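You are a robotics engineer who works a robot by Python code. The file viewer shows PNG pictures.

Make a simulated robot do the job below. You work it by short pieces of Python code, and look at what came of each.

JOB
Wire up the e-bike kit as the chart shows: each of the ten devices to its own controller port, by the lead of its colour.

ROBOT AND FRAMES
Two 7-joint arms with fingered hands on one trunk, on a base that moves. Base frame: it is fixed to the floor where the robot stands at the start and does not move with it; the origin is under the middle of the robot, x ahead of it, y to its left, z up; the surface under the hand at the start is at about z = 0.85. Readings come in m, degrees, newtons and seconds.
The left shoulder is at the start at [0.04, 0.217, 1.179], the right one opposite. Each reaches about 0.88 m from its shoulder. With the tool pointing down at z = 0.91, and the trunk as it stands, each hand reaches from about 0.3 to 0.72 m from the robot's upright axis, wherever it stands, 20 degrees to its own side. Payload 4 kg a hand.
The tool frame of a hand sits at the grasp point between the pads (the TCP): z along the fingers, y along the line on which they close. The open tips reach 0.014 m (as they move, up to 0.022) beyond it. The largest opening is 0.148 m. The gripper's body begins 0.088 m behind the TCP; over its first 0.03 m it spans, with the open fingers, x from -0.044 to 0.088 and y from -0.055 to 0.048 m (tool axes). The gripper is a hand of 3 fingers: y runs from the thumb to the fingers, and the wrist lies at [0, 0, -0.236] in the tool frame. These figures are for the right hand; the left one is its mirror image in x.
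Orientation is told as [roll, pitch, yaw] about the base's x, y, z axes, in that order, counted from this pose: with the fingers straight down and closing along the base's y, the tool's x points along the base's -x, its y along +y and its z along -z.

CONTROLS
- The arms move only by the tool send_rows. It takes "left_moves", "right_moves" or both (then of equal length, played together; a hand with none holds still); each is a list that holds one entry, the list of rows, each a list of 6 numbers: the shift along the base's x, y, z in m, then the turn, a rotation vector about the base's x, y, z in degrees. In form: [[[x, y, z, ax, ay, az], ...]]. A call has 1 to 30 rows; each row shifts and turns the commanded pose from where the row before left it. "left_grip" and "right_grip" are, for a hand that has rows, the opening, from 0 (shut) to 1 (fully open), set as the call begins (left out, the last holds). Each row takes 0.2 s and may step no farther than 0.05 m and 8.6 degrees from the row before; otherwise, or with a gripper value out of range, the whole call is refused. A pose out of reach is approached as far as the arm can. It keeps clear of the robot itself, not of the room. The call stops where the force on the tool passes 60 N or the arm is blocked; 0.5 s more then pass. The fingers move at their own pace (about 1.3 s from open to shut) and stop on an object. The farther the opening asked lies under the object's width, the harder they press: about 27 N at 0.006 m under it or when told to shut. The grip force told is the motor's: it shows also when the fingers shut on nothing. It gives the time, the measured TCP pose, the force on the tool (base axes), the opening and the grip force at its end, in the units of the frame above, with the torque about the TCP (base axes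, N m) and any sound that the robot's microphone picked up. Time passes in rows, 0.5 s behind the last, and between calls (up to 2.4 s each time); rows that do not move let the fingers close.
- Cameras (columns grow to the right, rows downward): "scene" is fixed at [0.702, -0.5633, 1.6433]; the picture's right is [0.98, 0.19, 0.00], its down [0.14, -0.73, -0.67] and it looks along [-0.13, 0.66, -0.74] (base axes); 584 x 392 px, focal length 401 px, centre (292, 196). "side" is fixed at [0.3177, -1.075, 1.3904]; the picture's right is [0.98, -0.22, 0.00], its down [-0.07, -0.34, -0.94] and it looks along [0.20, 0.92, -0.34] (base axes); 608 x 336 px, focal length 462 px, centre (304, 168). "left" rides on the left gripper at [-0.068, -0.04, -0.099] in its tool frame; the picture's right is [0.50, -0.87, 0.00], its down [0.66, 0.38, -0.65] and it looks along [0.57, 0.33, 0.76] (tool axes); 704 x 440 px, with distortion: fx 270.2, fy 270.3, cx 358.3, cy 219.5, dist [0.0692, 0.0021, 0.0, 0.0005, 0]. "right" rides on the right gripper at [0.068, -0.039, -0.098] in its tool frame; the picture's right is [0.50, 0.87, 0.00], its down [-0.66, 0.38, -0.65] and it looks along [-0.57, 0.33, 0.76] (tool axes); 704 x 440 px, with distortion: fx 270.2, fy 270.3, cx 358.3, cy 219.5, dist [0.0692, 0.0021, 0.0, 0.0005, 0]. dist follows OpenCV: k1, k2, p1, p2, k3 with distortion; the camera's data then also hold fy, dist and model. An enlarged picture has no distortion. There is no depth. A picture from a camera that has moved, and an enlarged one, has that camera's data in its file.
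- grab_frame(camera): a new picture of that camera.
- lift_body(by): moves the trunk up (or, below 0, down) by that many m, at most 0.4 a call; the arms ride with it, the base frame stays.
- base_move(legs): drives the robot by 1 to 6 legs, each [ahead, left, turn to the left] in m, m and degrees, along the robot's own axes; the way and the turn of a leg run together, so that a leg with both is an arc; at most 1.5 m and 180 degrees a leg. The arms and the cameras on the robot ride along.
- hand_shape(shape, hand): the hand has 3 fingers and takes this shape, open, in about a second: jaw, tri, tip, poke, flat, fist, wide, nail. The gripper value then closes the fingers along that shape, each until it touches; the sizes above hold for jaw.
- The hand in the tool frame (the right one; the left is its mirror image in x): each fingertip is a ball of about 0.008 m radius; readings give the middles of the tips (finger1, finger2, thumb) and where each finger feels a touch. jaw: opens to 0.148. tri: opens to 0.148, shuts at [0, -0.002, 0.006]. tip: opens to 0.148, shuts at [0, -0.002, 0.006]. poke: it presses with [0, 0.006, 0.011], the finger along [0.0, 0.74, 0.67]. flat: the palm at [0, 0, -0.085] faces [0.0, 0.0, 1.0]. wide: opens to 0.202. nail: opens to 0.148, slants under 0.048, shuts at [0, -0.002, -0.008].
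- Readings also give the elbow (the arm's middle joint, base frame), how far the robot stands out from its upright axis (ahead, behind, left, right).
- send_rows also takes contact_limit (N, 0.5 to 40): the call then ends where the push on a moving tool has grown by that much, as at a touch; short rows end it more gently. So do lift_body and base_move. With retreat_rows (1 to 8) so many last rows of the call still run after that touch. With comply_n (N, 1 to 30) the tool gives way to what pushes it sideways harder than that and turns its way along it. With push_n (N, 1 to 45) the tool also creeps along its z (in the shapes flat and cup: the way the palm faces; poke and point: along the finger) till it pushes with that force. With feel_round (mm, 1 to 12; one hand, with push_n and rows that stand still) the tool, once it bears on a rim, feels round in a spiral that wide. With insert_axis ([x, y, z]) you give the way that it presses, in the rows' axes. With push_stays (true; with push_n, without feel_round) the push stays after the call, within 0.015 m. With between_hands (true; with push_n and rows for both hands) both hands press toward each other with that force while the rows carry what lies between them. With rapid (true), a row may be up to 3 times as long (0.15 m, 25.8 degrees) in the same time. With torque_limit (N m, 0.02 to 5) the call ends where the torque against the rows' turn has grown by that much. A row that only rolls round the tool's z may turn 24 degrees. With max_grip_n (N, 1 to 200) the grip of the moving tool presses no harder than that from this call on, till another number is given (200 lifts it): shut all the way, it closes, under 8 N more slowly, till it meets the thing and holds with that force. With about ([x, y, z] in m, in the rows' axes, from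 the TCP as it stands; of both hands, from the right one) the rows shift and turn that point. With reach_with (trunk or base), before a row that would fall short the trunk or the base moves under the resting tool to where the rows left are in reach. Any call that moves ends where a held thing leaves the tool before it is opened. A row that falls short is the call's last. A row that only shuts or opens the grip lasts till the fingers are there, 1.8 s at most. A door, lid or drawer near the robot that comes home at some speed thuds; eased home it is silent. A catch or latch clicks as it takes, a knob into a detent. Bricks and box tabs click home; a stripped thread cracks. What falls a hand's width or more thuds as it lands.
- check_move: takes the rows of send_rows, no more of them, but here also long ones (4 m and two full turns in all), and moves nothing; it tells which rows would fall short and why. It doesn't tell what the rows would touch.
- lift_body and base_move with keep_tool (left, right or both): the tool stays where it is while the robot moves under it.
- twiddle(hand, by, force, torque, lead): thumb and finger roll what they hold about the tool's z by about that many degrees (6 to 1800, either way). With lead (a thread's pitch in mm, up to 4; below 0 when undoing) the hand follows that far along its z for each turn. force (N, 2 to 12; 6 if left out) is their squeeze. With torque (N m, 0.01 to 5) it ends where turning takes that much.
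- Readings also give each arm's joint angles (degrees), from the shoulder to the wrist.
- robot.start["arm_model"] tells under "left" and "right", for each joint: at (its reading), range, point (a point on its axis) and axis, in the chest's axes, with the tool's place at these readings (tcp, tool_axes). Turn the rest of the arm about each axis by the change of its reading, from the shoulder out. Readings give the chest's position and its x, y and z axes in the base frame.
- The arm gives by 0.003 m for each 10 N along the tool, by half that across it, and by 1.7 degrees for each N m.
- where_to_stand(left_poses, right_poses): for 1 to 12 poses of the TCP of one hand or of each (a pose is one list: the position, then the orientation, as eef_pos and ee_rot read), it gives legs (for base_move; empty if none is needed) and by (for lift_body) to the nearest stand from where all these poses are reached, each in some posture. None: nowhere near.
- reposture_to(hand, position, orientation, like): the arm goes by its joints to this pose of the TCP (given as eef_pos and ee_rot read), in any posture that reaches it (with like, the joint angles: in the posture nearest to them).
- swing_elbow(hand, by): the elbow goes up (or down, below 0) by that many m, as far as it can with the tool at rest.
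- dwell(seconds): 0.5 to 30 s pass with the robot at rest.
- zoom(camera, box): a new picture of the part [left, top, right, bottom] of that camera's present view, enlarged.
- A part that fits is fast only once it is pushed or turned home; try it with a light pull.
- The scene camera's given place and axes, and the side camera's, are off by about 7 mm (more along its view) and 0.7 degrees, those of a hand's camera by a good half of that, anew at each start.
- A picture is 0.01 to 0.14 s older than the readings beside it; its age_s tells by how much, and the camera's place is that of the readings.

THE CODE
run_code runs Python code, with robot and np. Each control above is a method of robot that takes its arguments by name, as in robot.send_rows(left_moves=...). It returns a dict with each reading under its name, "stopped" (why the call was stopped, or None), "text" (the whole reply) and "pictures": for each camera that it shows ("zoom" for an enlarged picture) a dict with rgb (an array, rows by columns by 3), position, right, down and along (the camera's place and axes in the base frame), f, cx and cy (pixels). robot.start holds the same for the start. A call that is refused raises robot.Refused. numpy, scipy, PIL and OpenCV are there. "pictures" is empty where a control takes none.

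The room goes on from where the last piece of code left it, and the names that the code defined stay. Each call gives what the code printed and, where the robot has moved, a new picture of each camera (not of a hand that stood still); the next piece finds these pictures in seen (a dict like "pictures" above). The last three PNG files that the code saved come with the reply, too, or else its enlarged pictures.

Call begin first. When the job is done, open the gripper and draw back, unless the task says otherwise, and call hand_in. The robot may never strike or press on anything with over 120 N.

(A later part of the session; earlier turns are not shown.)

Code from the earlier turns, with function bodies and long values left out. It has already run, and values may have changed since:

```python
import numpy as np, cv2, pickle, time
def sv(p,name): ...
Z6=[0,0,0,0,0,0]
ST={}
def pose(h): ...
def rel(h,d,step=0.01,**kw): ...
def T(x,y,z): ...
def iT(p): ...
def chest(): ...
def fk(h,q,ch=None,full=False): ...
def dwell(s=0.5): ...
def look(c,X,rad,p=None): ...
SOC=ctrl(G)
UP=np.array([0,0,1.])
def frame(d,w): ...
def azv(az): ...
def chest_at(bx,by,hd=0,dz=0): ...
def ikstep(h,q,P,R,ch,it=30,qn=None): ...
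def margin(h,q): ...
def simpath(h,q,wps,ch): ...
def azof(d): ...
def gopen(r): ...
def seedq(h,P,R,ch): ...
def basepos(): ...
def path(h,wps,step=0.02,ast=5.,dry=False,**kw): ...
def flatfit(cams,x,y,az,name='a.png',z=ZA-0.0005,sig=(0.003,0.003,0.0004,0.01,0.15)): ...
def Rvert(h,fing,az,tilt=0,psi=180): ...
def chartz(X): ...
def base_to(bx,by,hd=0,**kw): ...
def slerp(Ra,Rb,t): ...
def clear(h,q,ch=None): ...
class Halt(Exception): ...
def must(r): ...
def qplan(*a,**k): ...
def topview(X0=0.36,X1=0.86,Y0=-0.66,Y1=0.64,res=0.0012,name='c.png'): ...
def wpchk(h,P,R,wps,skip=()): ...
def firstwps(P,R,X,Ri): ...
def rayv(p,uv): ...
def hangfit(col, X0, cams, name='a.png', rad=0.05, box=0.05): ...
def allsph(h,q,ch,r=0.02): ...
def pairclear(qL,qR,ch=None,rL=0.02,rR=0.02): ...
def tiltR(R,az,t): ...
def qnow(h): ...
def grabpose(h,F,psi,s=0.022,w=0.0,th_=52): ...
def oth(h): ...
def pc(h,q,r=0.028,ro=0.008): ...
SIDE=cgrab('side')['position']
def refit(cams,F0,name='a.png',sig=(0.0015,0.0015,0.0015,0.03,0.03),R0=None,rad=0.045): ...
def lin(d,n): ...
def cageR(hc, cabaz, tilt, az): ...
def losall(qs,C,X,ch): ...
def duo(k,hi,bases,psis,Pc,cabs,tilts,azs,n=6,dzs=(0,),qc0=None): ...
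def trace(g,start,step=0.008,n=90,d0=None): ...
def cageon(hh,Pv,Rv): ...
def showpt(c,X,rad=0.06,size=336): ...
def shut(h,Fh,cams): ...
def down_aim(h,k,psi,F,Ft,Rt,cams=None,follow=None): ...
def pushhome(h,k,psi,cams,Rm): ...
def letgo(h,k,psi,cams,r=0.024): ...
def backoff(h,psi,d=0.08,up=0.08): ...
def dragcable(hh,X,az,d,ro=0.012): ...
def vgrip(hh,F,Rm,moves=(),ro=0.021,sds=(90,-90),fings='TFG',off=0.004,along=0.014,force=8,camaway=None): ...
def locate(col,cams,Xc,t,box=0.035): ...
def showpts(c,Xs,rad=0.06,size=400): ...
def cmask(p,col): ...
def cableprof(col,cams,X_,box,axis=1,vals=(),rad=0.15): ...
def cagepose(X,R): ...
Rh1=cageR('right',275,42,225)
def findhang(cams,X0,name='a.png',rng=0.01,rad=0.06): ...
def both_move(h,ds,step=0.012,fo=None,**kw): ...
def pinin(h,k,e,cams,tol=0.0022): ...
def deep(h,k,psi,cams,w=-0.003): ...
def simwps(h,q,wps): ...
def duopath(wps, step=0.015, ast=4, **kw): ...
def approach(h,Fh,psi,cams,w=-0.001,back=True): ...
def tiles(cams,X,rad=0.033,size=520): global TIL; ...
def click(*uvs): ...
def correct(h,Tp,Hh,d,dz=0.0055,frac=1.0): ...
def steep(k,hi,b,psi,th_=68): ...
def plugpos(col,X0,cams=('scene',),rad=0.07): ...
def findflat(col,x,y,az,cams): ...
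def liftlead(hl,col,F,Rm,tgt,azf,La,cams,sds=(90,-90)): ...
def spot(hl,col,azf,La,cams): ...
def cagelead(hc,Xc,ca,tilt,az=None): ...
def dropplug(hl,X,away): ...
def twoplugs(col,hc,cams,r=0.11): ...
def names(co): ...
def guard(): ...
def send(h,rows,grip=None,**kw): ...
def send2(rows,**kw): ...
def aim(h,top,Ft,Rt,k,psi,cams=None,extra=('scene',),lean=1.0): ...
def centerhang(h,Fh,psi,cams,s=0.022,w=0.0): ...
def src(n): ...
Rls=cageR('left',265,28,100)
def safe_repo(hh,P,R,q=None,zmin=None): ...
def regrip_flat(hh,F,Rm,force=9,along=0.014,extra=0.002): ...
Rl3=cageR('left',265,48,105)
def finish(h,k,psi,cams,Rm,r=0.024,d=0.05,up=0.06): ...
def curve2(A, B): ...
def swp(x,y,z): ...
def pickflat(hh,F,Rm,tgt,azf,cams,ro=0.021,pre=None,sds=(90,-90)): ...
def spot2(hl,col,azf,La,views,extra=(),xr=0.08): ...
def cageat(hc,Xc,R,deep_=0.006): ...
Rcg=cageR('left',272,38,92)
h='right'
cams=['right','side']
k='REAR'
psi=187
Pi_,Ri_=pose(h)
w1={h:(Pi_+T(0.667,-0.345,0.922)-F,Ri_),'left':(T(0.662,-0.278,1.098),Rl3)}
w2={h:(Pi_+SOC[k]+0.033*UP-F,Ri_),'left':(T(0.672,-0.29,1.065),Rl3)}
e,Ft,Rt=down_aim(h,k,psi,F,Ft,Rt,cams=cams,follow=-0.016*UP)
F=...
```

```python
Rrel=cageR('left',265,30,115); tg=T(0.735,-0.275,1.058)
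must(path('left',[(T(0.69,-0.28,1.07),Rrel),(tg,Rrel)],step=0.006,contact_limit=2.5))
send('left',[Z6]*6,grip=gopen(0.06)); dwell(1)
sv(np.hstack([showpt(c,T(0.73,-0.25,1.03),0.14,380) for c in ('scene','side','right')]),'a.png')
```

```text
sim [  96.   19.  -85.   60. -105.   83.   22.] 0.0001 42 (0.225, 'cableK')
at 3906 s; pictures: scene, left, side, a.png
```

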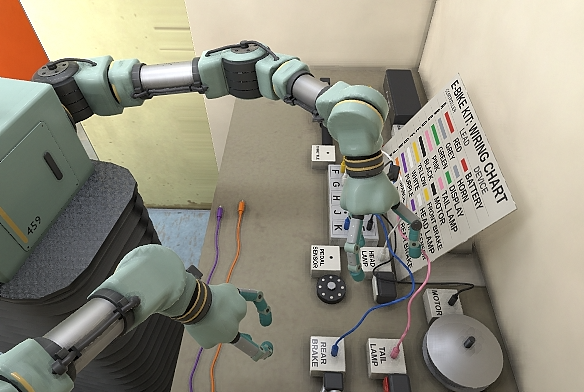

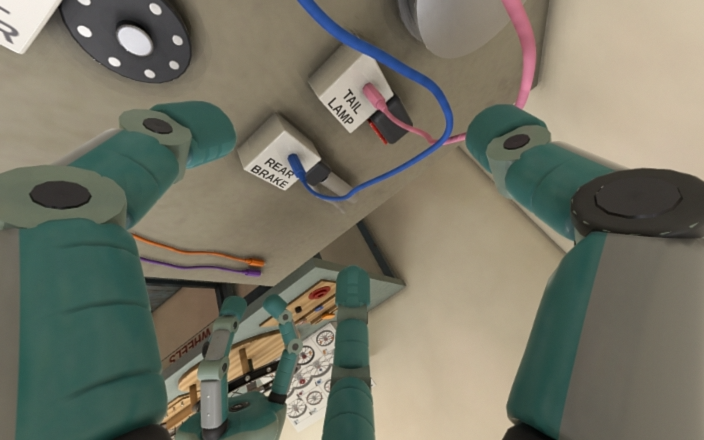

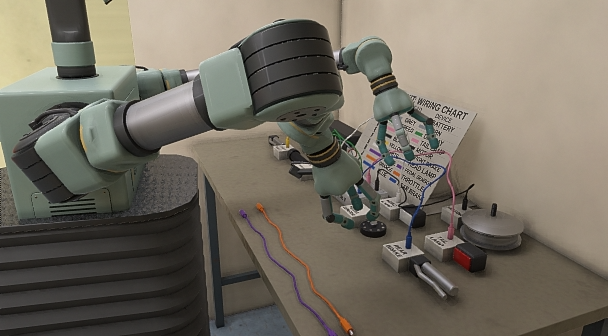

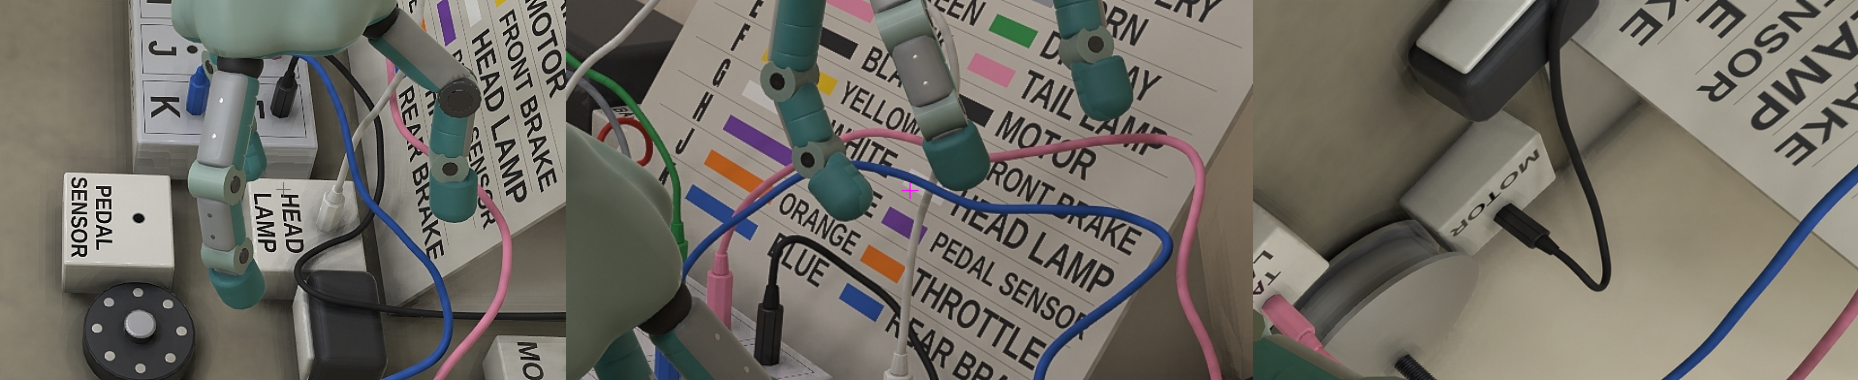

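```python
must(rel('left',T(-0.015,0.01,0.06),step=0.005,contact_limit=1.8))
must(rel('left',T(-0.04,0.03,0.06),step=0.008,contact_limit=2.0))
send('left',[Z6],grip=gopen(0.021))
must(path('left',[(T(0.58,-0.05,1.18),Rls)],step=0.025,contact_limit=5))
qR0_=np.array([118,10,-88,76,-112,81,54.])
print('PED'); o=duo('PED','left',[(0.07,by,hd) for by in (-0.15,-0.25) for hd in (0,10)],[170,180,190],T(0.668,-0.125,1.19),[275],[42],[225],qc0=qR0_,n=6)
print('H'); o=duo('H','left',[(0.07,by,hd) for by in (-0.15,-0.25) for hd in (0,10)],[170,180,190],T(0.70,-0.10,1.06),[275],[46],[255],qc0=qR0_,n=6)
for b in [(0.07,-0.15,0),(0.07,-0.15,10),(0.07,-0.25,0),(0.07,-0.25,10)]: print(b,[steep(kk,'left',b,180,62) for kk in ('PED','H')])
```

```text
sim [112.  55. -84.  95. -96. 106.  17.] 0.0 49 (0.306, 'wall')
PED
48.4 (0.07, -0.25, 10) 0 190 (275, 42, 225) [101, 2, -122, 92, -142, 72, -93] [112, 20, -89, 88, -115, 75, 57] (0.164, 'table') (0.306, 'table') (0.08, 'arm', 'f1k2') (0.018, 'lcam') (0.0007, 'Ttip', 'PED')
47.9 (0.07, -0.15, 0) 0 190 (275, 42, 225) [101, -1, -123, 89, -140, 78, -88] [110, 22, -86, 88, -109, 73, 45] (0.164, 'table') (0.33, 'cableREAR') (0.069, 'arm', 'f2k2') (0.018, 'lcam') (0.0007, 'Ttip', 'PED')
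47.7 (0.07, -0.15, 0) 0 180 (275, 42, 225) [101, 2, -122, 93, -142, 72, -92] [110, 22, -86, 88, -109, 73, 45] (0.164, 'table') (0.33, 'cableREAR') (0.076, 'arm', 'f2k2') (0.017, 'lf2k1') (0.0007, 'Ttip', 'PED')
47.5 (0.07, -0.15, 0) 0 170 (275, 42, 225) [102, 6, -124, 96, -143, 63, -96] [110, 22, -86, 88, -109, 73, 45] (0.157, 'cableK') (0.33, 'cableREAR') (0.076, 'arm', 'f2k2') (0.015, 'lf2k1') (0.0007, 'Ttip', 'PED')
47.5 (0.07, -0.25, 10) 0 170 (275, 42, 225) [99, 10, -119, 96, -143, 58, -108] [112, 20, -89, 88, -115, 75, 57] (0.157, 'cableK') (0.306, 'table') (0.081, 'arm', 'f1k2') (0.015, 'lf2k1') (0.0007, 'Ttip', 'PED')
46.8 (0.07, -0.25, 10) 0 180 (275, 42, 225) [100, 6, -121, 95, -143, 66, -99] [112, 20, -89, 88, -115, 75, 57] (0.164, 'table') (0.306, 'table') (0.08, 'arm', 'f1k2') (0.017, 'lf2k1') (0.0007, 'Ttip', 'PED')
H
44.1 (0.07, -0.25, 10) 0 170 (275, 46, 255) [95, 31, -114, 90, -130, 48, -135] [89, 20, -80, 74, -99, 62, 38] (0.128, 'cableG') (0.191, 'cableREAR') (0.075, 'f2base', 'f2tip') (-0.006, 'rarm') (0.0011, 'Ttip', 'ctrl')
43.8 (0.07, -0.25, 10) 0 180 (275, 46, 255) [97, 28, -116, 91, -138, 55, -121] [89, 20, -80, 74, -99, 62, 38] (0.134, 'cableG') (0.191, 'cableREAR') (0.069, 'f2base', 'f2tip') (-0.006, 'rarm') (0.0011, 'Ttip', 'ctrl')
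39.6 (0.07, -0.25, 0) 0 170 (275, 46, 255) [97, 45, -116, 100, -138, 51, -129] [89, 4, -79, 59, -95, 65, 27] (0.128, 'cableG') (0.196, 'cableREAR') (0.075, 'f2base', 'f2tip') (-0.015, 'rarm') (0.0011, 'Ttip', 'ctrl')
39.1 (0.07, -0.15, 10) 0 170 (275, 46, 255) [96, 19, -116, 90, -136, 53, -122] [89, 34, -80, 83, -94, 64, 32] (0.128, 'cableG') (0.193, 'cableREAR') (0.075, 'f2base', 'f2tip') (-0.016, 'rarm') (0.0011, 'Ttip', 'ctrl')
37.7 (0.07, -0.15, 10) 0 180 (275, 46, 255) [98, 15, -118, 89, -140, 60, -111] [89, 34, -80, 83, -94, 64, 32] (0.134, 'cableG') (0.193, 'cableREAR') (0.069, 'f2base', 'f2tip') (-0.016, 'rarm') (0.0011, 'Ttip', 'ctrl')
36.2 (0.07, -0.25, 10) 0 190 (275, 46, 255) [98, 24, -119, 90, -141, 62, -111] [89, 20, -80, 74, -99, 62, 38] (0.137, 'cableK') (0.191, 'cableREAR') (0.052, 'arm', 'f2k2') (-0.006, 'rarm') (0.0011, 'Ttip', 'ctrl')
(0.07, -0.15, 0) [([101, 3, -119, 86, -126, 70, -107], 26, (0.156, 'cableK')), ([103, 25, -122, 91, -124, 61, -119], 24, (0.129, 'cableG'))]
(0.07, -0.15, 10) [([99, -8, -117, 75, -121, 67, -115], 14, (0.156, 'cableK')), ([99, 12, -118, 80, -119, 60, -128], 28, (0.129, 'cableG'))]
(0.07, -0.25, 0) [([104, 16, -124, 97, -128, 64, -106], 22, (0.156, 'cableK')), ([103, 37, -123, 93, -122, 57, -130], 24, (0.129, 'cableG'))]
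(0.07, -0.25, 10) [([101, 5, -119, 86, -124, 63, -115], 27, (0.156, 'cableK')), ([99, 23, -118, 82, -116, 57, -138], 28, (0.129, 'cableG'))]
at 3925 s; pictures: scene, left, side
```

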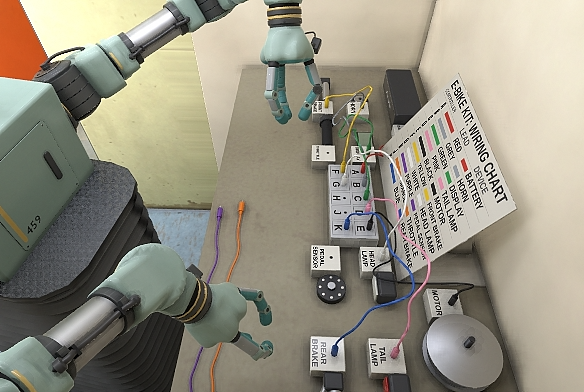

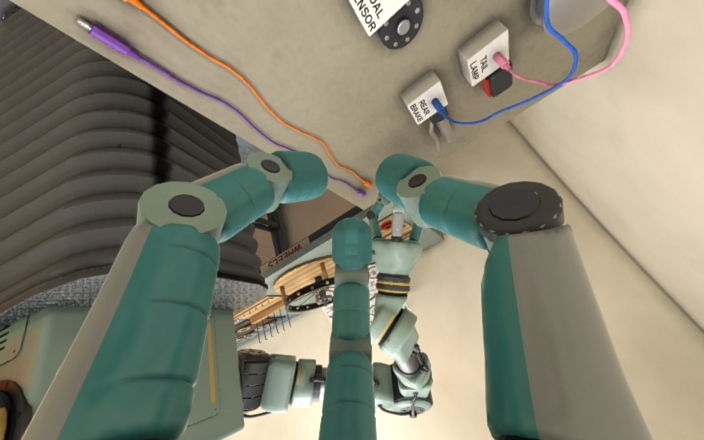

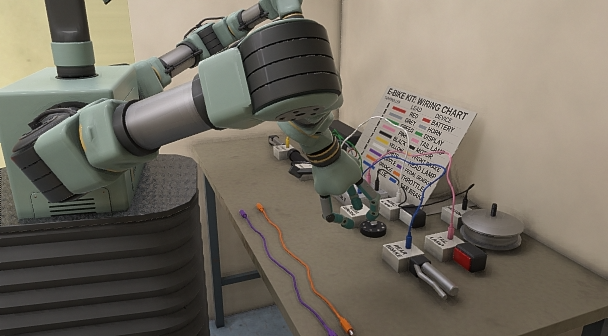

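```python
Fp,Rp_=findflat('purple',0.41,-0.555,-90,['side','right'])
for b in [(0.0,-0.25,-10),(0.0,-0.3,0),(0.0,-0.33,-10),(0.02,-0.3,-20),(-0.03,-0.3,-10)]:
    ch=chest_at(*b); print(b)
    Rv=Rvert('right','T',azof(Rp_[:,0])+90); q=seedq('right',Fp-0.014*Rp_[:,0]+0.008*UP,Rv,ch)
    if q is not None:
        o,w_,mm,_=simpath('right',q,[(T(0.47,-0.57,1.07),Rv),(T(0.50,-0.6,0.88),Rv)],ch); print('  R',q.round(0),round(margin('right',q)),mm,w_,clear('right',q,ch),[clear('right',x_,ch) for x_ in o])
    q=seedq('left',T(0.45,-0.39,0.94),Rcg,ch); print('  L',None if q is None else (q.round(0),round(margin('left',q)),clear('left',q,ch)))
print('H'); o=duo('H','right',[(0.097,-0.05,0),(0.07,-0.07,-5)],[180,190],T(0.70,-0.055,1.2),[265],[42],[135],qc0=qnow('left'),n=4)
print('PED'); o=duo('PED','right',[(0.07,-0.07,-5),(0.05,-0.07,-8),(0.05,-0.12,-5)],[180,190],T(0.67,-0.08,1.05),[265],[48],[105],qc0=qnow('left'),n=6)
```

```text
guess [ 0.42  -0.557  0.858] -92
flat [ 0.4215 -0.5635  0.8572] -87.0 61 [23, 55]
(0.0, -0.25, -10)
  R [  84.   45.  -96.  107. -127.   98.   20.] 37 39 0.0 (-0.005, 'wheel') [(0.123, 'wheel'), (0.015, 'wheel')]
  L (array([  70.,   25.,  -73.,  109., -128.,   77.,   70.]), 35, (0.115, 'table'))
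(0.0, -0.3, 0)
  R [  90.   51. -106.  117. -124.   91.   37.] 27 28 0.0 (0.021, 'wheel') [(0.136, 'wheel'), (0.031, 'wheel')]
  L (array([  70.,   21.,  -73.,  105., -122.,   78.,   60.]), 39, (0.114, 'table'))
(0.0, -0.33, -10)
  R [  83.   35.  -96.  108. -128.   99.   31.] 36 37 0.0 (-0.009, 'wheel') [(0.128, 'wheel'), (0.014, 'wheel')]
  L (array([  67.,   38.,  -70.,  117., -123.,   76.,   65.]), 27, (0.117, 'table'))
(0.02, -0.3, -20)
  R [  84.   27.  -97.  104. -127.   98.   24.] 37 41 0.0 (-0.007, 'wheel') [(0.135, 'wheel'), (0.019, 'wheel')]
  L (array([  65.,   45.,  -69.,  127., -130.,   76.,   78.]), 17, (0.119, 'table'))
(-0.03, -0.3, -10)
  R [  84.   36.  -96.  101. -126.   98.   23.] 38 41 0.0 (-0.006, 'wheel') [(0.127, 'wheel'), (0.014, 'wheel')]
  L (array([  69.,   32.,  -71.,  108., -121.,   76.,   61.]), 36, (0.118, 'table'))
H
50.1 (0.097, -0.05, 0) 0 180 (265, 42, 135) [101, 0, -121, 88, -140, 72, -95] [107, 24, -80, 87, -112, 79, 40] (0.134, 'cableG') (0.261, 'wall') (0.079, 'f2k2', 'arm') (0.018, 'rf2k1') (0.0011, 'Ttip', 'ctrl')
49.5 (0.097, -0.05, 0) 0 190 (265, 42, 135) [100, 4, -120, 92, -141, 66, -101] [107, 24, -80, 87, -112, 79, 40] (0.137, 'cableK') (0.261, 'wall') (0.079, 'f1k2', 'arm') (0.021, 'rf2k1') (0.0011, 'Ttip', 'ctrl')
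46.1 (0.07, -0.07, -5) 0 190 (265, 42, 135) [89, -1, -105, 76, -144, 72, -122] [106, 31, -80, 86, -112, 81, 36] (0.137, 'cableK') (0.271, 'wall') (0.08, 'f2k2', 'arm') (0.021, 'rf2k1') (0.0011, 'Ttip', 'ctrl')
43.6 (0.07, -0.07, -5) 0 180 (265, 42, 135) [91, -6, -108, 72, -145, 78, -114] [106, 31, -80, 86, -112, 81, 36] (0.134, 'cableG') (0.271, 'wall') (0.079, 'f2k2', 'arm') (0.018, 'rf2k1') (0.0011, 'Ttip', 'ctrl')
PED
48.9 (0.05, -0.07, -8) 0 190 (265, 48, 105) [98, 16, -118, 95, -141, 57, -113] [84, 38, -75, 86, -95, 65, 28] (0.164, 'table') (0.185, 'cableF') (0.076, 'f1tip', 'f1base') (0.02, 'rf2k1') (0.0007, 'Ttip', 'PED')
47.8 (0.05, -0.12, -5) 0 190 (265, 48, 105) [98, 13, -119, 94, -142, 60, -108] [84, 39, -74, 83, -91, 68, 20] (0.164, 'table') (0.185, 'cableF') (0.076, 'f1tip', 'f1base') (0.02, 'rf2k1') (0.0007, 'Ttip', 'PED')
47.1 (0.05, -0.12, -5) 0 180 (265, 48, 105) [99, 8, -121, 93, -143, 67, -100] [84, 39, -74, 83, -91, 68, 20] (0.164, 'table') (0.185, 'cableF') (0.069, 'f1tip', 'f1base') (0.017, 'rf2k1') (0.0007, 'Ttip', 'PED')
46.9 (0.05, -0.07, -8) 0 180 (265, 48, 105) [99, 12, -120, 94, -143, 64, -104] [84, 38, -75, 86, -95, 65, 28] (0.164, 'table') (0.185, 'cableF') (0.069, 'f1tip', 'f1base') (0.017, 'rf2k1') (0.0007, 'Ttip', 'PED')
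45.0 (0.07, -0.07, -5) 0 190 (265, 48, 105) [102, 19, -125, 103, -145, 56, -102] [84, 35, -75, 89, -96, 65, 31] (0.164, 'table') (0.185, 'cableF') (0.076, 'f1tip', 'f1base') (0.02, 'rf2k1') (0.0007, 'Ttip', 'PED')
43.8 (0.07, -0.07, -5) 0 180 (265, 48, 105) [102, 15, -125, 102, -146, 65, -95] [84, 35, -75, 89, -96, 65, 31] (0.164, 'table') (0.185, 'cableF') (0.069, 'f1tip', 'f1base') (0.017, 'rf2k1') (0.0007, 'Ttip', 'PED')
at 3925 s; pictures: a.png
```

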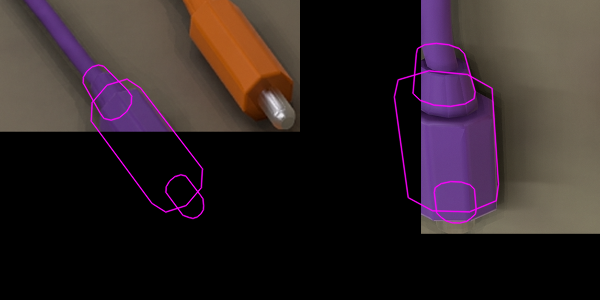

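```python
names=[k for k,v in globals().items() if callable(v) and getattr(v,'__module__',None) in (None,'__main__',__name__) and not k.startswith('_')]
a=look('scene',T(0.55,-0.2,0.87),0.45); b=look('side',T(0.55,-0.2,0.87),0.45)
sv(a['rgb'],'a.png'); sv(b['rgb'],'b.png'); print(a['rgb'].shape)
```

```text
(392, 584, 3)
at 3925 s; pictures: a.png, b.png
```

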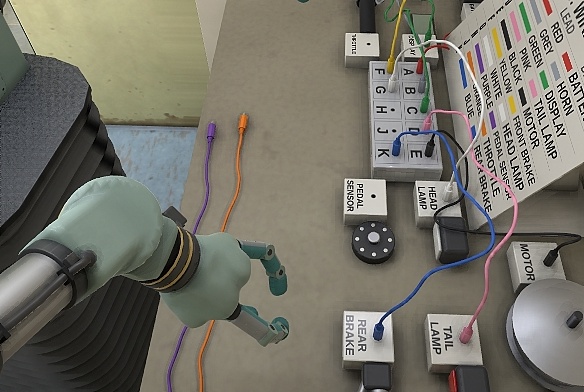

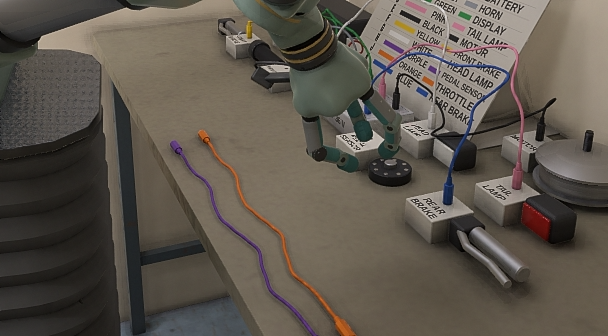

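```python
import time
t0=time.time()
print('H'); o=duo('H','left',[(0.07,by,hd) for by in (-0.1,-0.2) for hd in (10,20)],[175,185],T(0.70,-0.085,1.06),[275],[40,48],[235,255],qc0=qR0_,n=6)
print(time.time()-t0)
print('J'); o=duo('J','left',[(0.07,by,hd) for by in (-0.1,-0.2) for hd in (10,20)],[175,185],T(0.70,-0.005,1.22),[275],[42],[225],qc0=qR0_,n=6)
print('THR'); o=duo('THR','left',[(0.09,by,hd) for by in (0.0,-0.1) for hd in (10,20)],[175,185],T(0.67,0.08,1.05),[275],[40,48],[235,255],qc0=qR0_,n=6)
print(time.time()-t0)
print(SIDE, iT(SIDE))
```

```text
H
50.0 (0.07, -0.1, 10) 0 175 (275, 40, 255) [98, 10, -118, 87, -138, 58, -113] [92, 36, -83, 82, -94, 71, 28] (0.131, 'cableG') (0.213, 'cableREAR') (0.063, 'palm', 'f2k1') (0.011, 'rarm') (0.0011, 'Ttip', 'ctrl')
50.0 (0.07, -0.2, 10) 0 175 (275, 40, 255) [97, 23, -116, 91, -137, 54, -121] [92, 22, -83, 74, -98, 69, 35] (0.131, 'cableG') (0.205, 'cableREAR') (0.063, 'palm', 'f2k1') (0.013, 'rarm') (0.0011, 'Ttip', 'ctrl')
49.8 (0.07, -0.2, 20) 0 175 (275, 40, 255) [86, 13, -100, 80, -139, 62, -141] [93, 37, -84, 86, -101, 67, 44] (0.131, 'cableG') (0.196, 'cableREAR') (0.063, 'palm', 'f2k1') (0.017, 'lf2k1') (0.0011, 'Ttip', 'ctrl')
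47.1 (0.07, -0.1, 20) 0 175 (275, 40, 255) [88, 0, -102, 76, -141, 66, -132] [94, 51, -85, 92, -96, 69, 35] (0.131, 'cableG') (0.205, 'cableREAR') (0.063, 'palm', 'f2k1') (0.012, 'rarm') (0.0011, 'Ttip', 'ctrl')
46.7 (0.07, -0.2, 20) 0 185 (275, 40, 255) [96, 6, -116, 79, -134, 57, -118] [93, 37, -84, 86, -101, 67, 44] (0.137, 'cableG') (0.196, 'cableREAR') (0.052, 'arm', 'f2k2') (0.02, 'lf2k1') (0.0011, 'Ttip', 'ctrl')
46.3 (0.07, -0.1, 10) 0 185 (275, 40, 255) [98, 6, -119, 85, -139, 65, -105] [92, 36, -83, 82, -94, 71, 28] (0.137, 'cableG') (0.213, 'cableREAR') (0.052, 'arm', 'f2k2') (0.011, 'rarm') (0.0011, 'Ttip', 'ctrl')
0.5824811458587646
J
52.1 (0.07, -0.1, 10) 0 175 (275, 42, 225) [98, 3, -118, 84, -137, 60, -111] [113, 22, -88, 80, -110, 77, 46] (0.137, 'cableK') (0.31, 'table') (0.094, 'arm', 'f1k2') (0.017, 'lf2k1') (0.0011, 'Ttip', 'ctrl')
52.1 (0.07, -0.2, 10) 0 175 (275, 42, 225) [97, 17, -117, 90, -138, 56, -117] [112, 6, -88, 65, -111, 76, 46] (0.137, 'cableK') (0.311, 'table') (0.094, 'arm', 'f1k2') (0.017, 'lf2k1') (0.0011, 'Ttip', 'ctrl')
51.2 (0.07, -0.2, 20) 0 185 (275, 42, 225) [96, 1, -117, 78, -134, 59, -115] [114, 20, -91, 78, -114, 79, 54] (0.131, 'cableK') (0.305, 'cableREAR') (0.092, 'arm', 'f1k2') (0.019, 'lf2k1') (0.0011, 'Ttip', 'ctrl')
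50.3 (0.07, -0.2, 10) 0 185 (275, 42, 225) [98, 13, -119, 89, -140, 63, -107] [112, 6, -88, 65, -111, 76, 46] (0.131, 'cableK') (0.311, 'table') (0.092, 'arm', 'f1k2') (0.019, 'lf2k1') (0.0011, 'Ttip', 'ctrl')
50.2 (0.07, -0.2, 20) 0 175 (275, 42, 225) [87, 7, -101, 79, -140, 64, -136] [114, 20, -91, 78, -114, 79, 54] (0.137, 'cableK') (0.305, 'cableREAR') (0.094, 'arm', 'f1k2') (0.017, 'lf2k1') (0.0011, 'Ttip', 'ctrl')
49.6 (0.07, -0.1, 10) 0 185 (275, 42, 225) [98, 0, -119, 81, -137, 67, -104] [113, 22, -88, 80, -110, 77, 46] (0.131, 'cableK') (0.31, 'table') (0.092, 'arm', 'f1k2') (0.019, 'lf2k1') (0.0011, 'Ttip', 'ctrl')
THR
46.2 (0.09, 0.0, 20) 0 175 (275, 40, 255) [103, 8, -126, 95, -139, 48, -104] [93, 46, -85, 102, -105, 65, 53] (0.164, 'table') (0.183, 'cableREAR') (0.066, 'f2base', 'f2tip') (0.018, 'lf2k1') (0.0007, 'Ttip', 'THR')
46.1 (0.09, -0.1, 20) 0 175 (275, 40, 255) [85, 27, -99, 95, -143, 62, -139] [93, 31, -86, 92, -109, 65, 60] (0.164, 'table') (0.174, 'cableREAR') (0.066, 'f2base', 'f2tip') (0.018, 'lf2k1') (0.0007, 'Ttip', 'THR')
45.7 (0.09, -0.1, 10) 0 175 (275, 48, 255) [102, 35, -125, 104, -143, 50, -114] [88, 20, -81, 86, -107, 57, 55] (0.164, 'table') (0.163, 'cableREAR') (0.066, 'f2base', 'f1tip') (0.016, 'rarm') (0.0007, 'Ttip', 'THR')
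44.9 (0.09, -0.1, 20) 0 185 (275, 48, 255) [98, 20, -119, 95, -142, 57, -113] [88, 35, -83, 97, -112, 56, 64] (0.161, 'cableF') (0.15, 'cableREAR') (0.059, 'f2base', 'f1tip') (0.013, 'rarm') (0.0007, 'Ttip', 'THR')
44.0 (0.09, 0.0, 20) 0 185 (275, 48, 255) [99, 6, -120, 95, -143, 63, -103] [88, 50, -82, 105, -105, 56, 56] (0.161, 'cableF') (0.165, 'cableREAR') (0.059, 'f2base', 'f1tip') (0.02, 'lf2k1') (0.0007, 'Ttip', 'THR')
42.0 (0.09, 0.0, 10) 0 175 (275, 40, 255) [103, 21, -125, 105, -147, 57, -102] [92, 31, -84, 92, -102, 66, 46] (0.164, 'table') (0.196, 'cableREAR') (0.065, 'f2base', 'f2tip') (0.018, 'lf2k1') (0.0007, 'Ttip', 'THR')
1.777510404586792
[ 0.319  -1.0716  1.389 ] [ 0.1436 -1.1089  1.389 ]
at 3925 s; pictures: none, as the robot has not moved
```

```python
must(path('right',[(T(0.53,-0.40,1.10),pose('right')[1])],step=0.025,contact_limit=5))
r=base_to(0.01,-0.07,5); print(r['stopped'],'cut short' in r['text'],basepos())
for hh in ('left','right'): print(hh,iT(pose(hh)[0]),qnow(hh).round(0),clear(hh,qnow(hh)))
Fp,Rp_=findflat('purple',0.40,-0.015,90,['side','right'])
```

```text
sim [ 130.   35. -117.  120. -111.   68. -129.] 0.0 21 (0.33, 'bench')
base [ 0.013  -0.0689  4.8   ]
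None False [ 0.013  -0.0689  4.8   ]
left [0.4861 0.2081 1.1802] [112.  55. -82.  96. -96. 107.  18.] (0.104, 'wall')
right [ 0.5265 -0.1432  1.1004] [ 130.   35. -117.  121. -111.   68. -129.] (0.375, 'table')
guess [ 0.4   -0.022  0.857] 92
flat [ 0.3995 -0.022   0.857 ] 91.5 65 [72]
at 3932 s; pictures: scene, right, left, side, a.png
```

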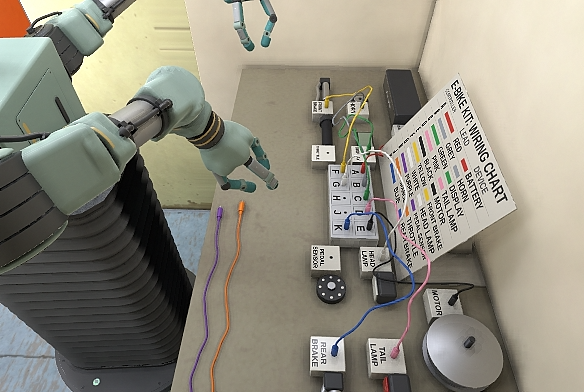

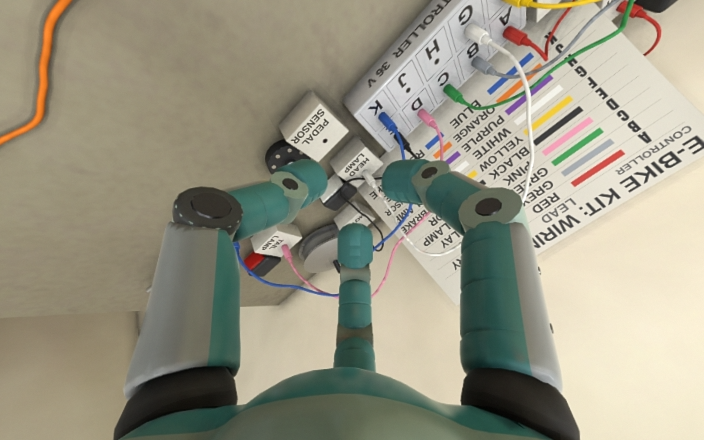

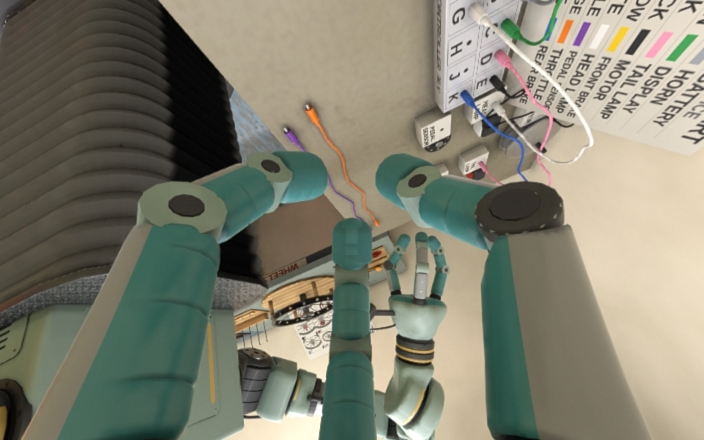

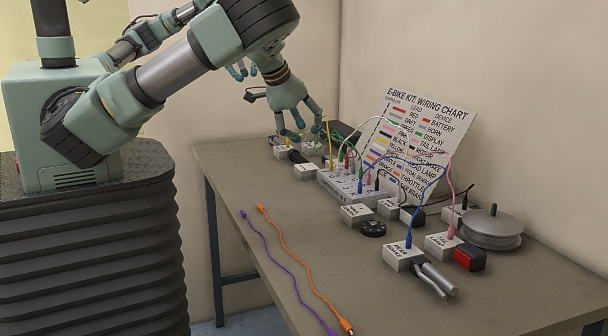

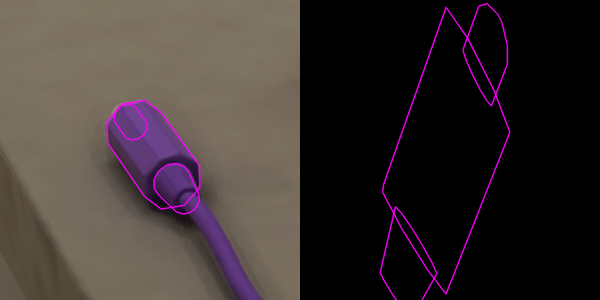

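```python
Fp,Rp_=flatfit(['side','left','scene'],0.3995,-0.022,91.5)
Rcg=cageR('right',272,38,268)
Pv=T(0.53,-0.20,1.10); qv,e_=ikstep('right',qR0_,Pv,Rcg,chest(),120); print(qv.round(0),e_,clear('right',qv),margin('right',qv))
for X in (T(0.42,-0.2,1.09),T(0.44,-0.1,0.94),T(0.44,-0.16,0.93)):
    q_,e_=ikstep('right',qv,X,Rcg,chest(),120); print(q_.round(0),round(e_,4),clear('right',q_),round(margin('right',q_)))
q0=qnow('right')
for s in np.linspace(0,1,6):
    qq=q0+(qv-q0)*s; print(iT(fk('right',qq,chest())[0]),clear('right',qq),pc('right',qq,0.03,0.03))
```

```text
flat [ 0.3995 -0.0214  0.8568] 91.4 213 [72, 100, 55]
[ 99.  53. -83.  98. -85.  86.  23.] 6.014900738010859e-05 (0.263, 'table') 45.833685712532
[ 98.  64. -80. 124. -86.  79.  41.] 0.0 (0.254, 'table') 20
[  82.   48.  -90.  122. -107.   59.   59.] 0.0 (0.185, 'table') 22
[  79.   57.  -89.  122. -101.   59.   47.] 0.0 (0.182, 'table') 22
[ 0.5228 -0.1447  1.102 ] (0.375, 'table') (0.256, 'f1k1', 'cam')
[ 0.5257 -0.1462  1.0976] (0.377, 'cableK') (0.23, 'f1k1', 'cam')
[ 0.5275 -0.1524  1.0948] (0.351, 'table') (0.267, 'f1k1', 'cam')
[ 0.5286 -0.1633  1.094 ] (0.32, 'table') (0.283, 'arm', 'arm')
[ 0.5293 -0.1791  1.0957] (0.29, 'table') (0.283, 'arm', 'arm')
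[ 0.53 -0.2   1.1 ] (0.263, 'table') (0.283, 'arm', 'arm')
at 3932 s; pictures: a.png
```

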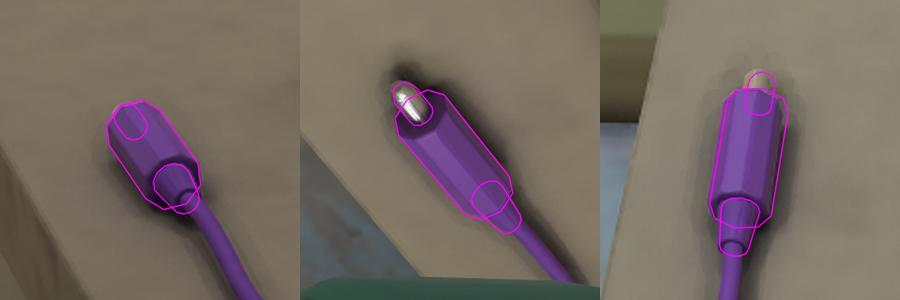

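```python
Pv=T(0.53,-0.24,1.11); qv,e_=ikstep('right',qv,Pv,Rcg,chest(),120)
safe_repo('right',Pv,Rcg,qv)
pickflat('left',Fp,Rp_,T(0.47,0.09,1.07),90,['right'],pre=T(0.44,0.04,1.04))
```

```text
repo [100.  57. -83.  96. -84.  91.  16.] (0.266, 'table') (0.237, 'f1k1', 'cam') 1.099
('T', -90, (0.1994, 'Tk2', 'PED')) [  82.   15.  -95.  112. -133.  104.   62.] (0.169, 'table') (0.147, 'arm', 'f2k1')
repo [ 103.   25.  -89.  108. -114.  114.   42.] (0.102, 'wall') (0.213, 'f1k2', 'f2tip') 1.04
sim [  87.   15.  -96.  113. -128.  102.   64.] 0.0001 30 (0.201, 'table')
flat [ 0.3989 -0.0229  0.8573] 89.7 126 [67, 72]
d [-3.2 -1.5  0. ] -0.02749103016958554
STOPPED: stopped in row 7 (left hand): the force on the tool changed by as much as was asked; the commanded pose now lies on the row's line, as far along as the tool got
[ 0.3936 -0.0339  0.865 ] [[-0.0187, 0.0087, 0.0151], None, None]
[ 0.3939 -0.0343  0.8647] [ 0.5923 -0.0959  3.1   ] [[-0.017, 0.0099, 0.015], None, [0.0, -0.023, 0.0146]]
3948.2 gf 9.0 gap 0.0183 [[-0.0081, 0.0067, 0.0027], [0.0068, 0.0072, 0.0018], [-0.0001, -0.0159, 0.005]] [[-0.0064, 0.0018, 0.0048], [0.0068, 0.0019, 0.0058], [-0.0002, -0.0119, 0.0082]]
[ 0.6966 -1.3285  2.1   ]
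3949.6 gf 8.8 gap 0.0173 [[-0.0075, 0.0075, 0.0036], [0.0066, 0.0074, 0.0031], [-0.0001, -0.0159, 0.005]] [[-0.006, 0.0016, 0.0059], [0.0058, 0.0016, 0.0061], [0.0004, -0.0103, 0.0071]]
sim [ 109.   31.  -94.  102. -109.  112.   31.] 0.0 29 (0.216, 'wall')
3961.9 gf 8.9 gap 0.0176 [[-0.0067, 0.0065, 0.0017], [0.0066, 0.0074, 0.0031], [-0.0001, -0.0159, 0.005]] [[-0.0057, 0.0033, 0.0059], [0.0051, 0.0028, 0.0071], [-0.0001, -0.01, 0.0068]]
at 3962 s; pictures: scene, right, left, side, a.png
```

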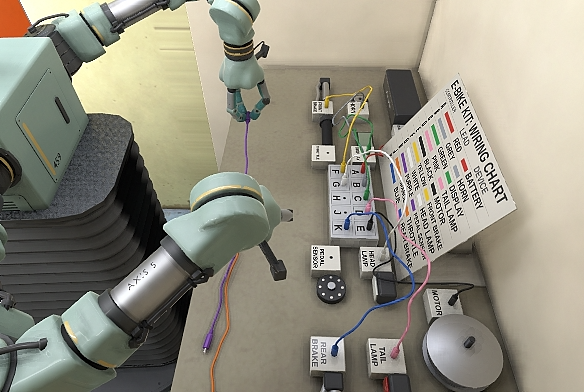

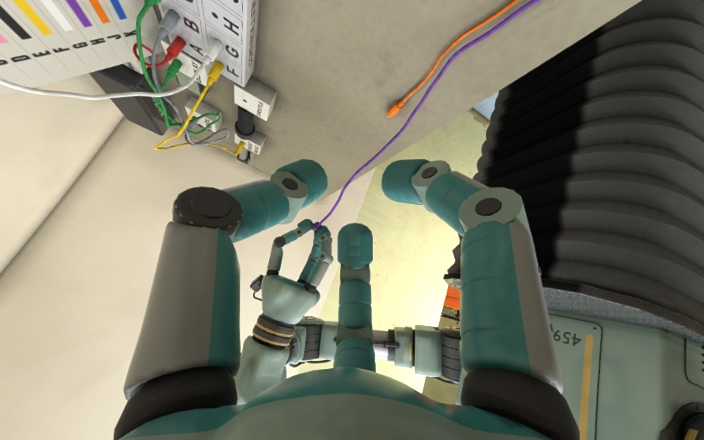

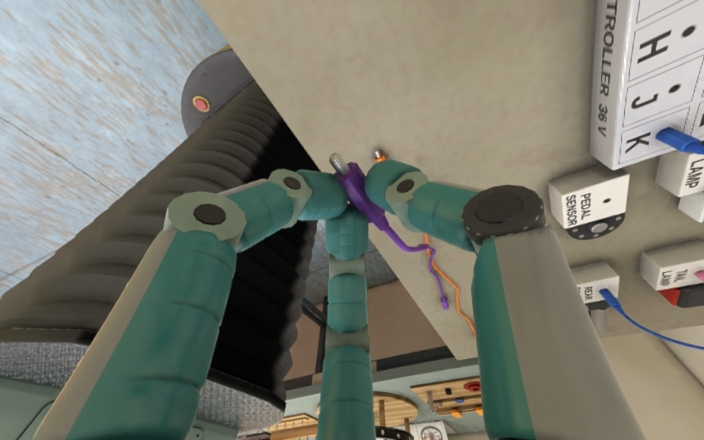

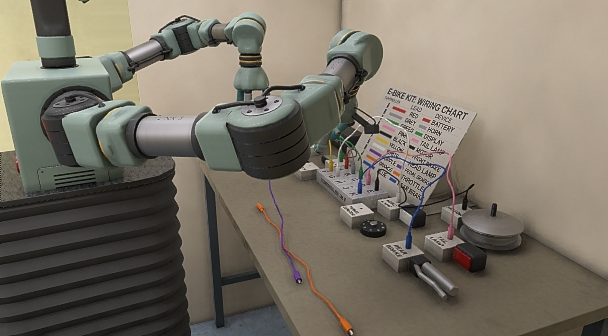

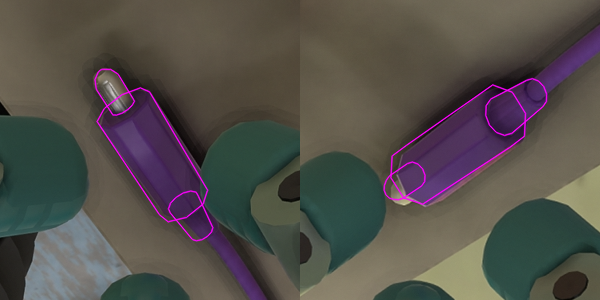

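```python
Rcg=cageR('right',272,36,272)
Xc,t=spot2('left','purple',90,0.235,[(T(0.53,-0.19,1.09),Rcg),(T(0.42,-0.18,1.08),Rcg)])
```

```text
sim [ 98.  50. -83.  96. -87.  89.  23.] 0.0 47 (0.264, 'table')
sim [ 96.  59. -79. 123. -88.  81.  44.] 0.0 21 (0.252, 'table')
1581
0.089 [0.473 0.021 1.033]
0.113 [0.476 0.001 1.021]
0.137 [ 0.477 -0.016  1.005]
0.161 [ 0.474 -0.034  0.989]
0.185 [ 0.467 -0.049  0.972]
0.209 [ 0.462 -0.066  0.956]
0.233 [ 0.458 -0.084  0.94 ]
0.257 [ 0.458 -0.102  0.925]
spot [ 0.4578 -0.0838  0.94  ] La 0.233 t [-0.1  -0.77 -0.63] -97
at 3972 s; pictures: scene, right, side, a.png
```

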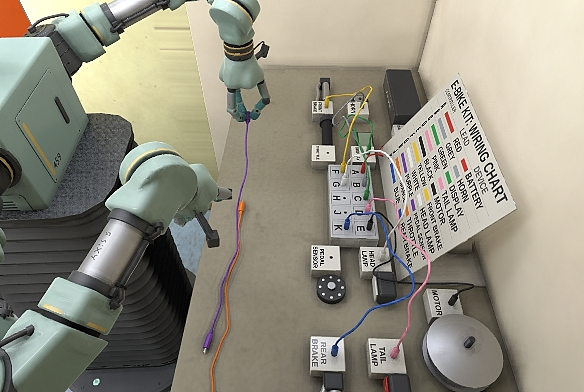

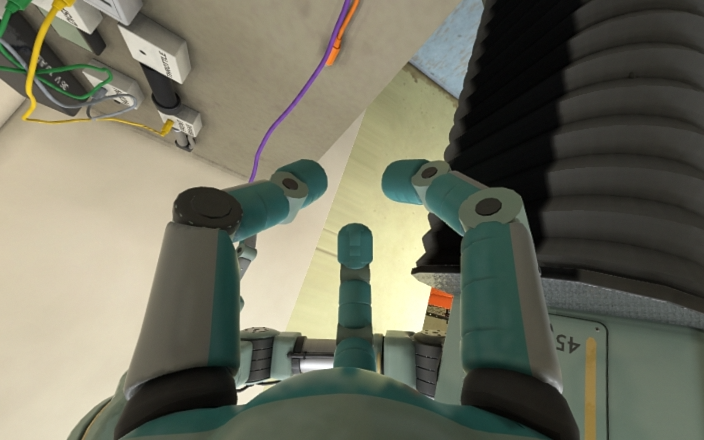

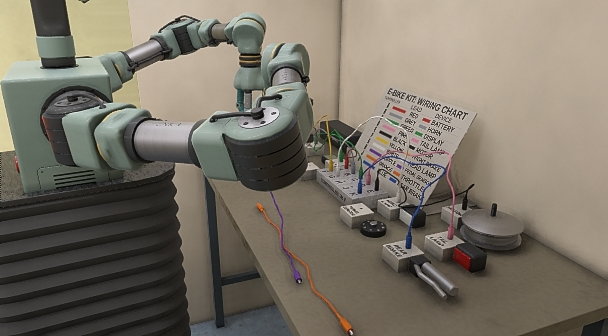

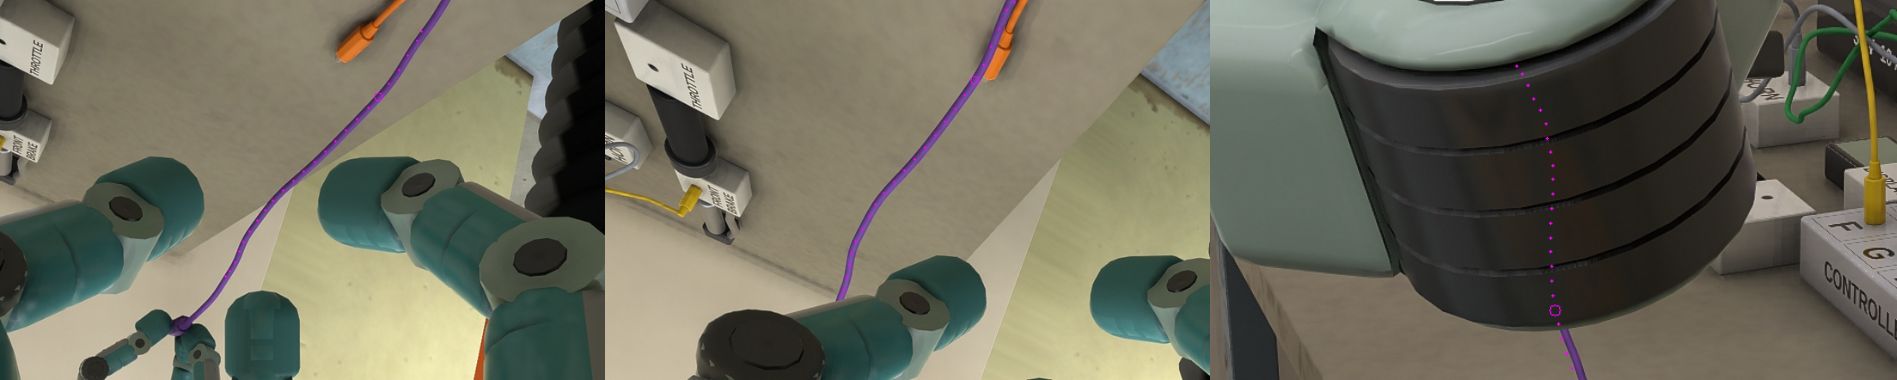

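```python
Rcg=cageR('right',266,38,266)
cageat('right',Xc,Rcg)
```

```text
[  79.   43.  -88.  119. -111.   60.   67.] 0.0 (0.133, 'f1k1', 'f2k2') (0.17, 'table') (0.1367, 'Tk2', 'PED')
sim [  82.   48.  -85.  121. -106.   64.   62.] 0.0 20 (0.19, 'table')
at [ 1.1  2.5 -1.1]
3984.8 gf 4.5 gap 0.0001 [[0.0058, 0.0043, 0.0056], [-0.0066, 0.0029, 0.0065], [0.0, -0.0066, 0.0064]] None
at 3985 s; pictures: scene, right, side, a.png
```

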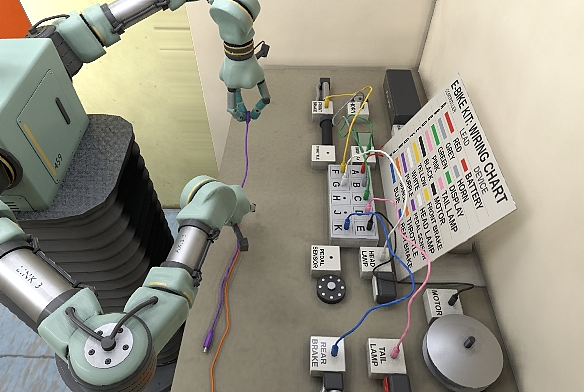

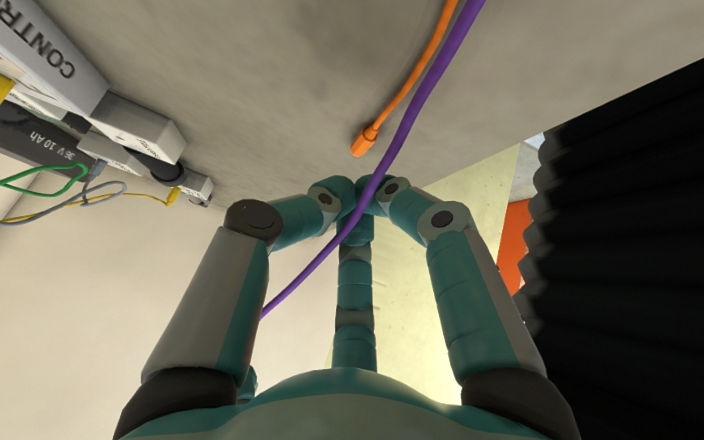

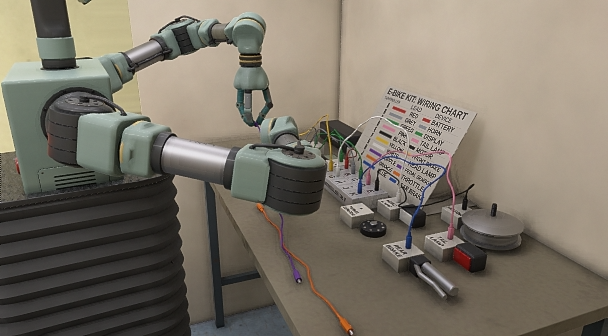

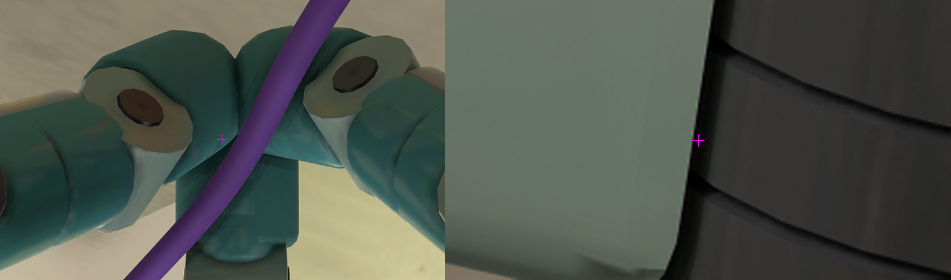

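```python
Rr=pose('left')[1]
must(path('left',[(T(0.48,0.122,0.98),Rr),(T(0.49,0.118,0.876),Rr)],step=0.012,contact_limit=2.5))
send('left',[Z6]*4,grip=gopen(0.026)); must(rel('left',T(0,0.02,0.06),step=0.012,contact_limit=2.5)); must(rel('left',T(0.03,0.11,0.10),step=0.025))
wps=[(T(0.455,-0.03,1.06),Rcg),(T(0.46,-0.04,1.17),slerp(Rcg,Rh1,0.5)),(T(0.47,-0.06,1.23),Rh1),(T(0.56,-0.10,1.27),Rh1)]
print(simwps('right',qnow('right'),wps))
must(path('right',wps,step=0.012,contact_limit=2.5)); dwell(2.5)
Pl_=pose('right')[0]
Xlo,Xhi=twoplugs('purple','right',['left','side'])
sv(np.hstack([showpt('scene',Pl_-0.24*UP,0.16,400),showpt('side',Pl_-0.24*UP,0.16,400)]),'b.png')
```

```text
sim [  88.   33.  -99.  101. -123.   96.   35.] 0.0 40 (0.184, 'table')
([array([  93.,   36.,  -81.,  116., -102.,   71.,   70.]), array([ 110.,   34.,  -80.,  117., -105.,   80.,   70.]), array([ 121.,   35.,  -82.,  119., -111.,   85.,   67.]), array([ 121.,   36.,  -84.,   99., -105.,   85.,   44.])], np.float64(0.0001), 24, (0.243, 'table'))
sim [ 121.   36.  -84.   99. -105.   85.   44.] 0.0001 24 (0.243, 'table')
plug [ 0.4518 -0.2109  0.8758] 0.0 off [-0.11  -0.11  -0.395]
plug [ 0.4518 -0.2109  0.8758] 0.0 off [-0.11  -0.11  -0.395]
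at 4023 s; pictures: scene, right, left, side, a.png, b.png
```

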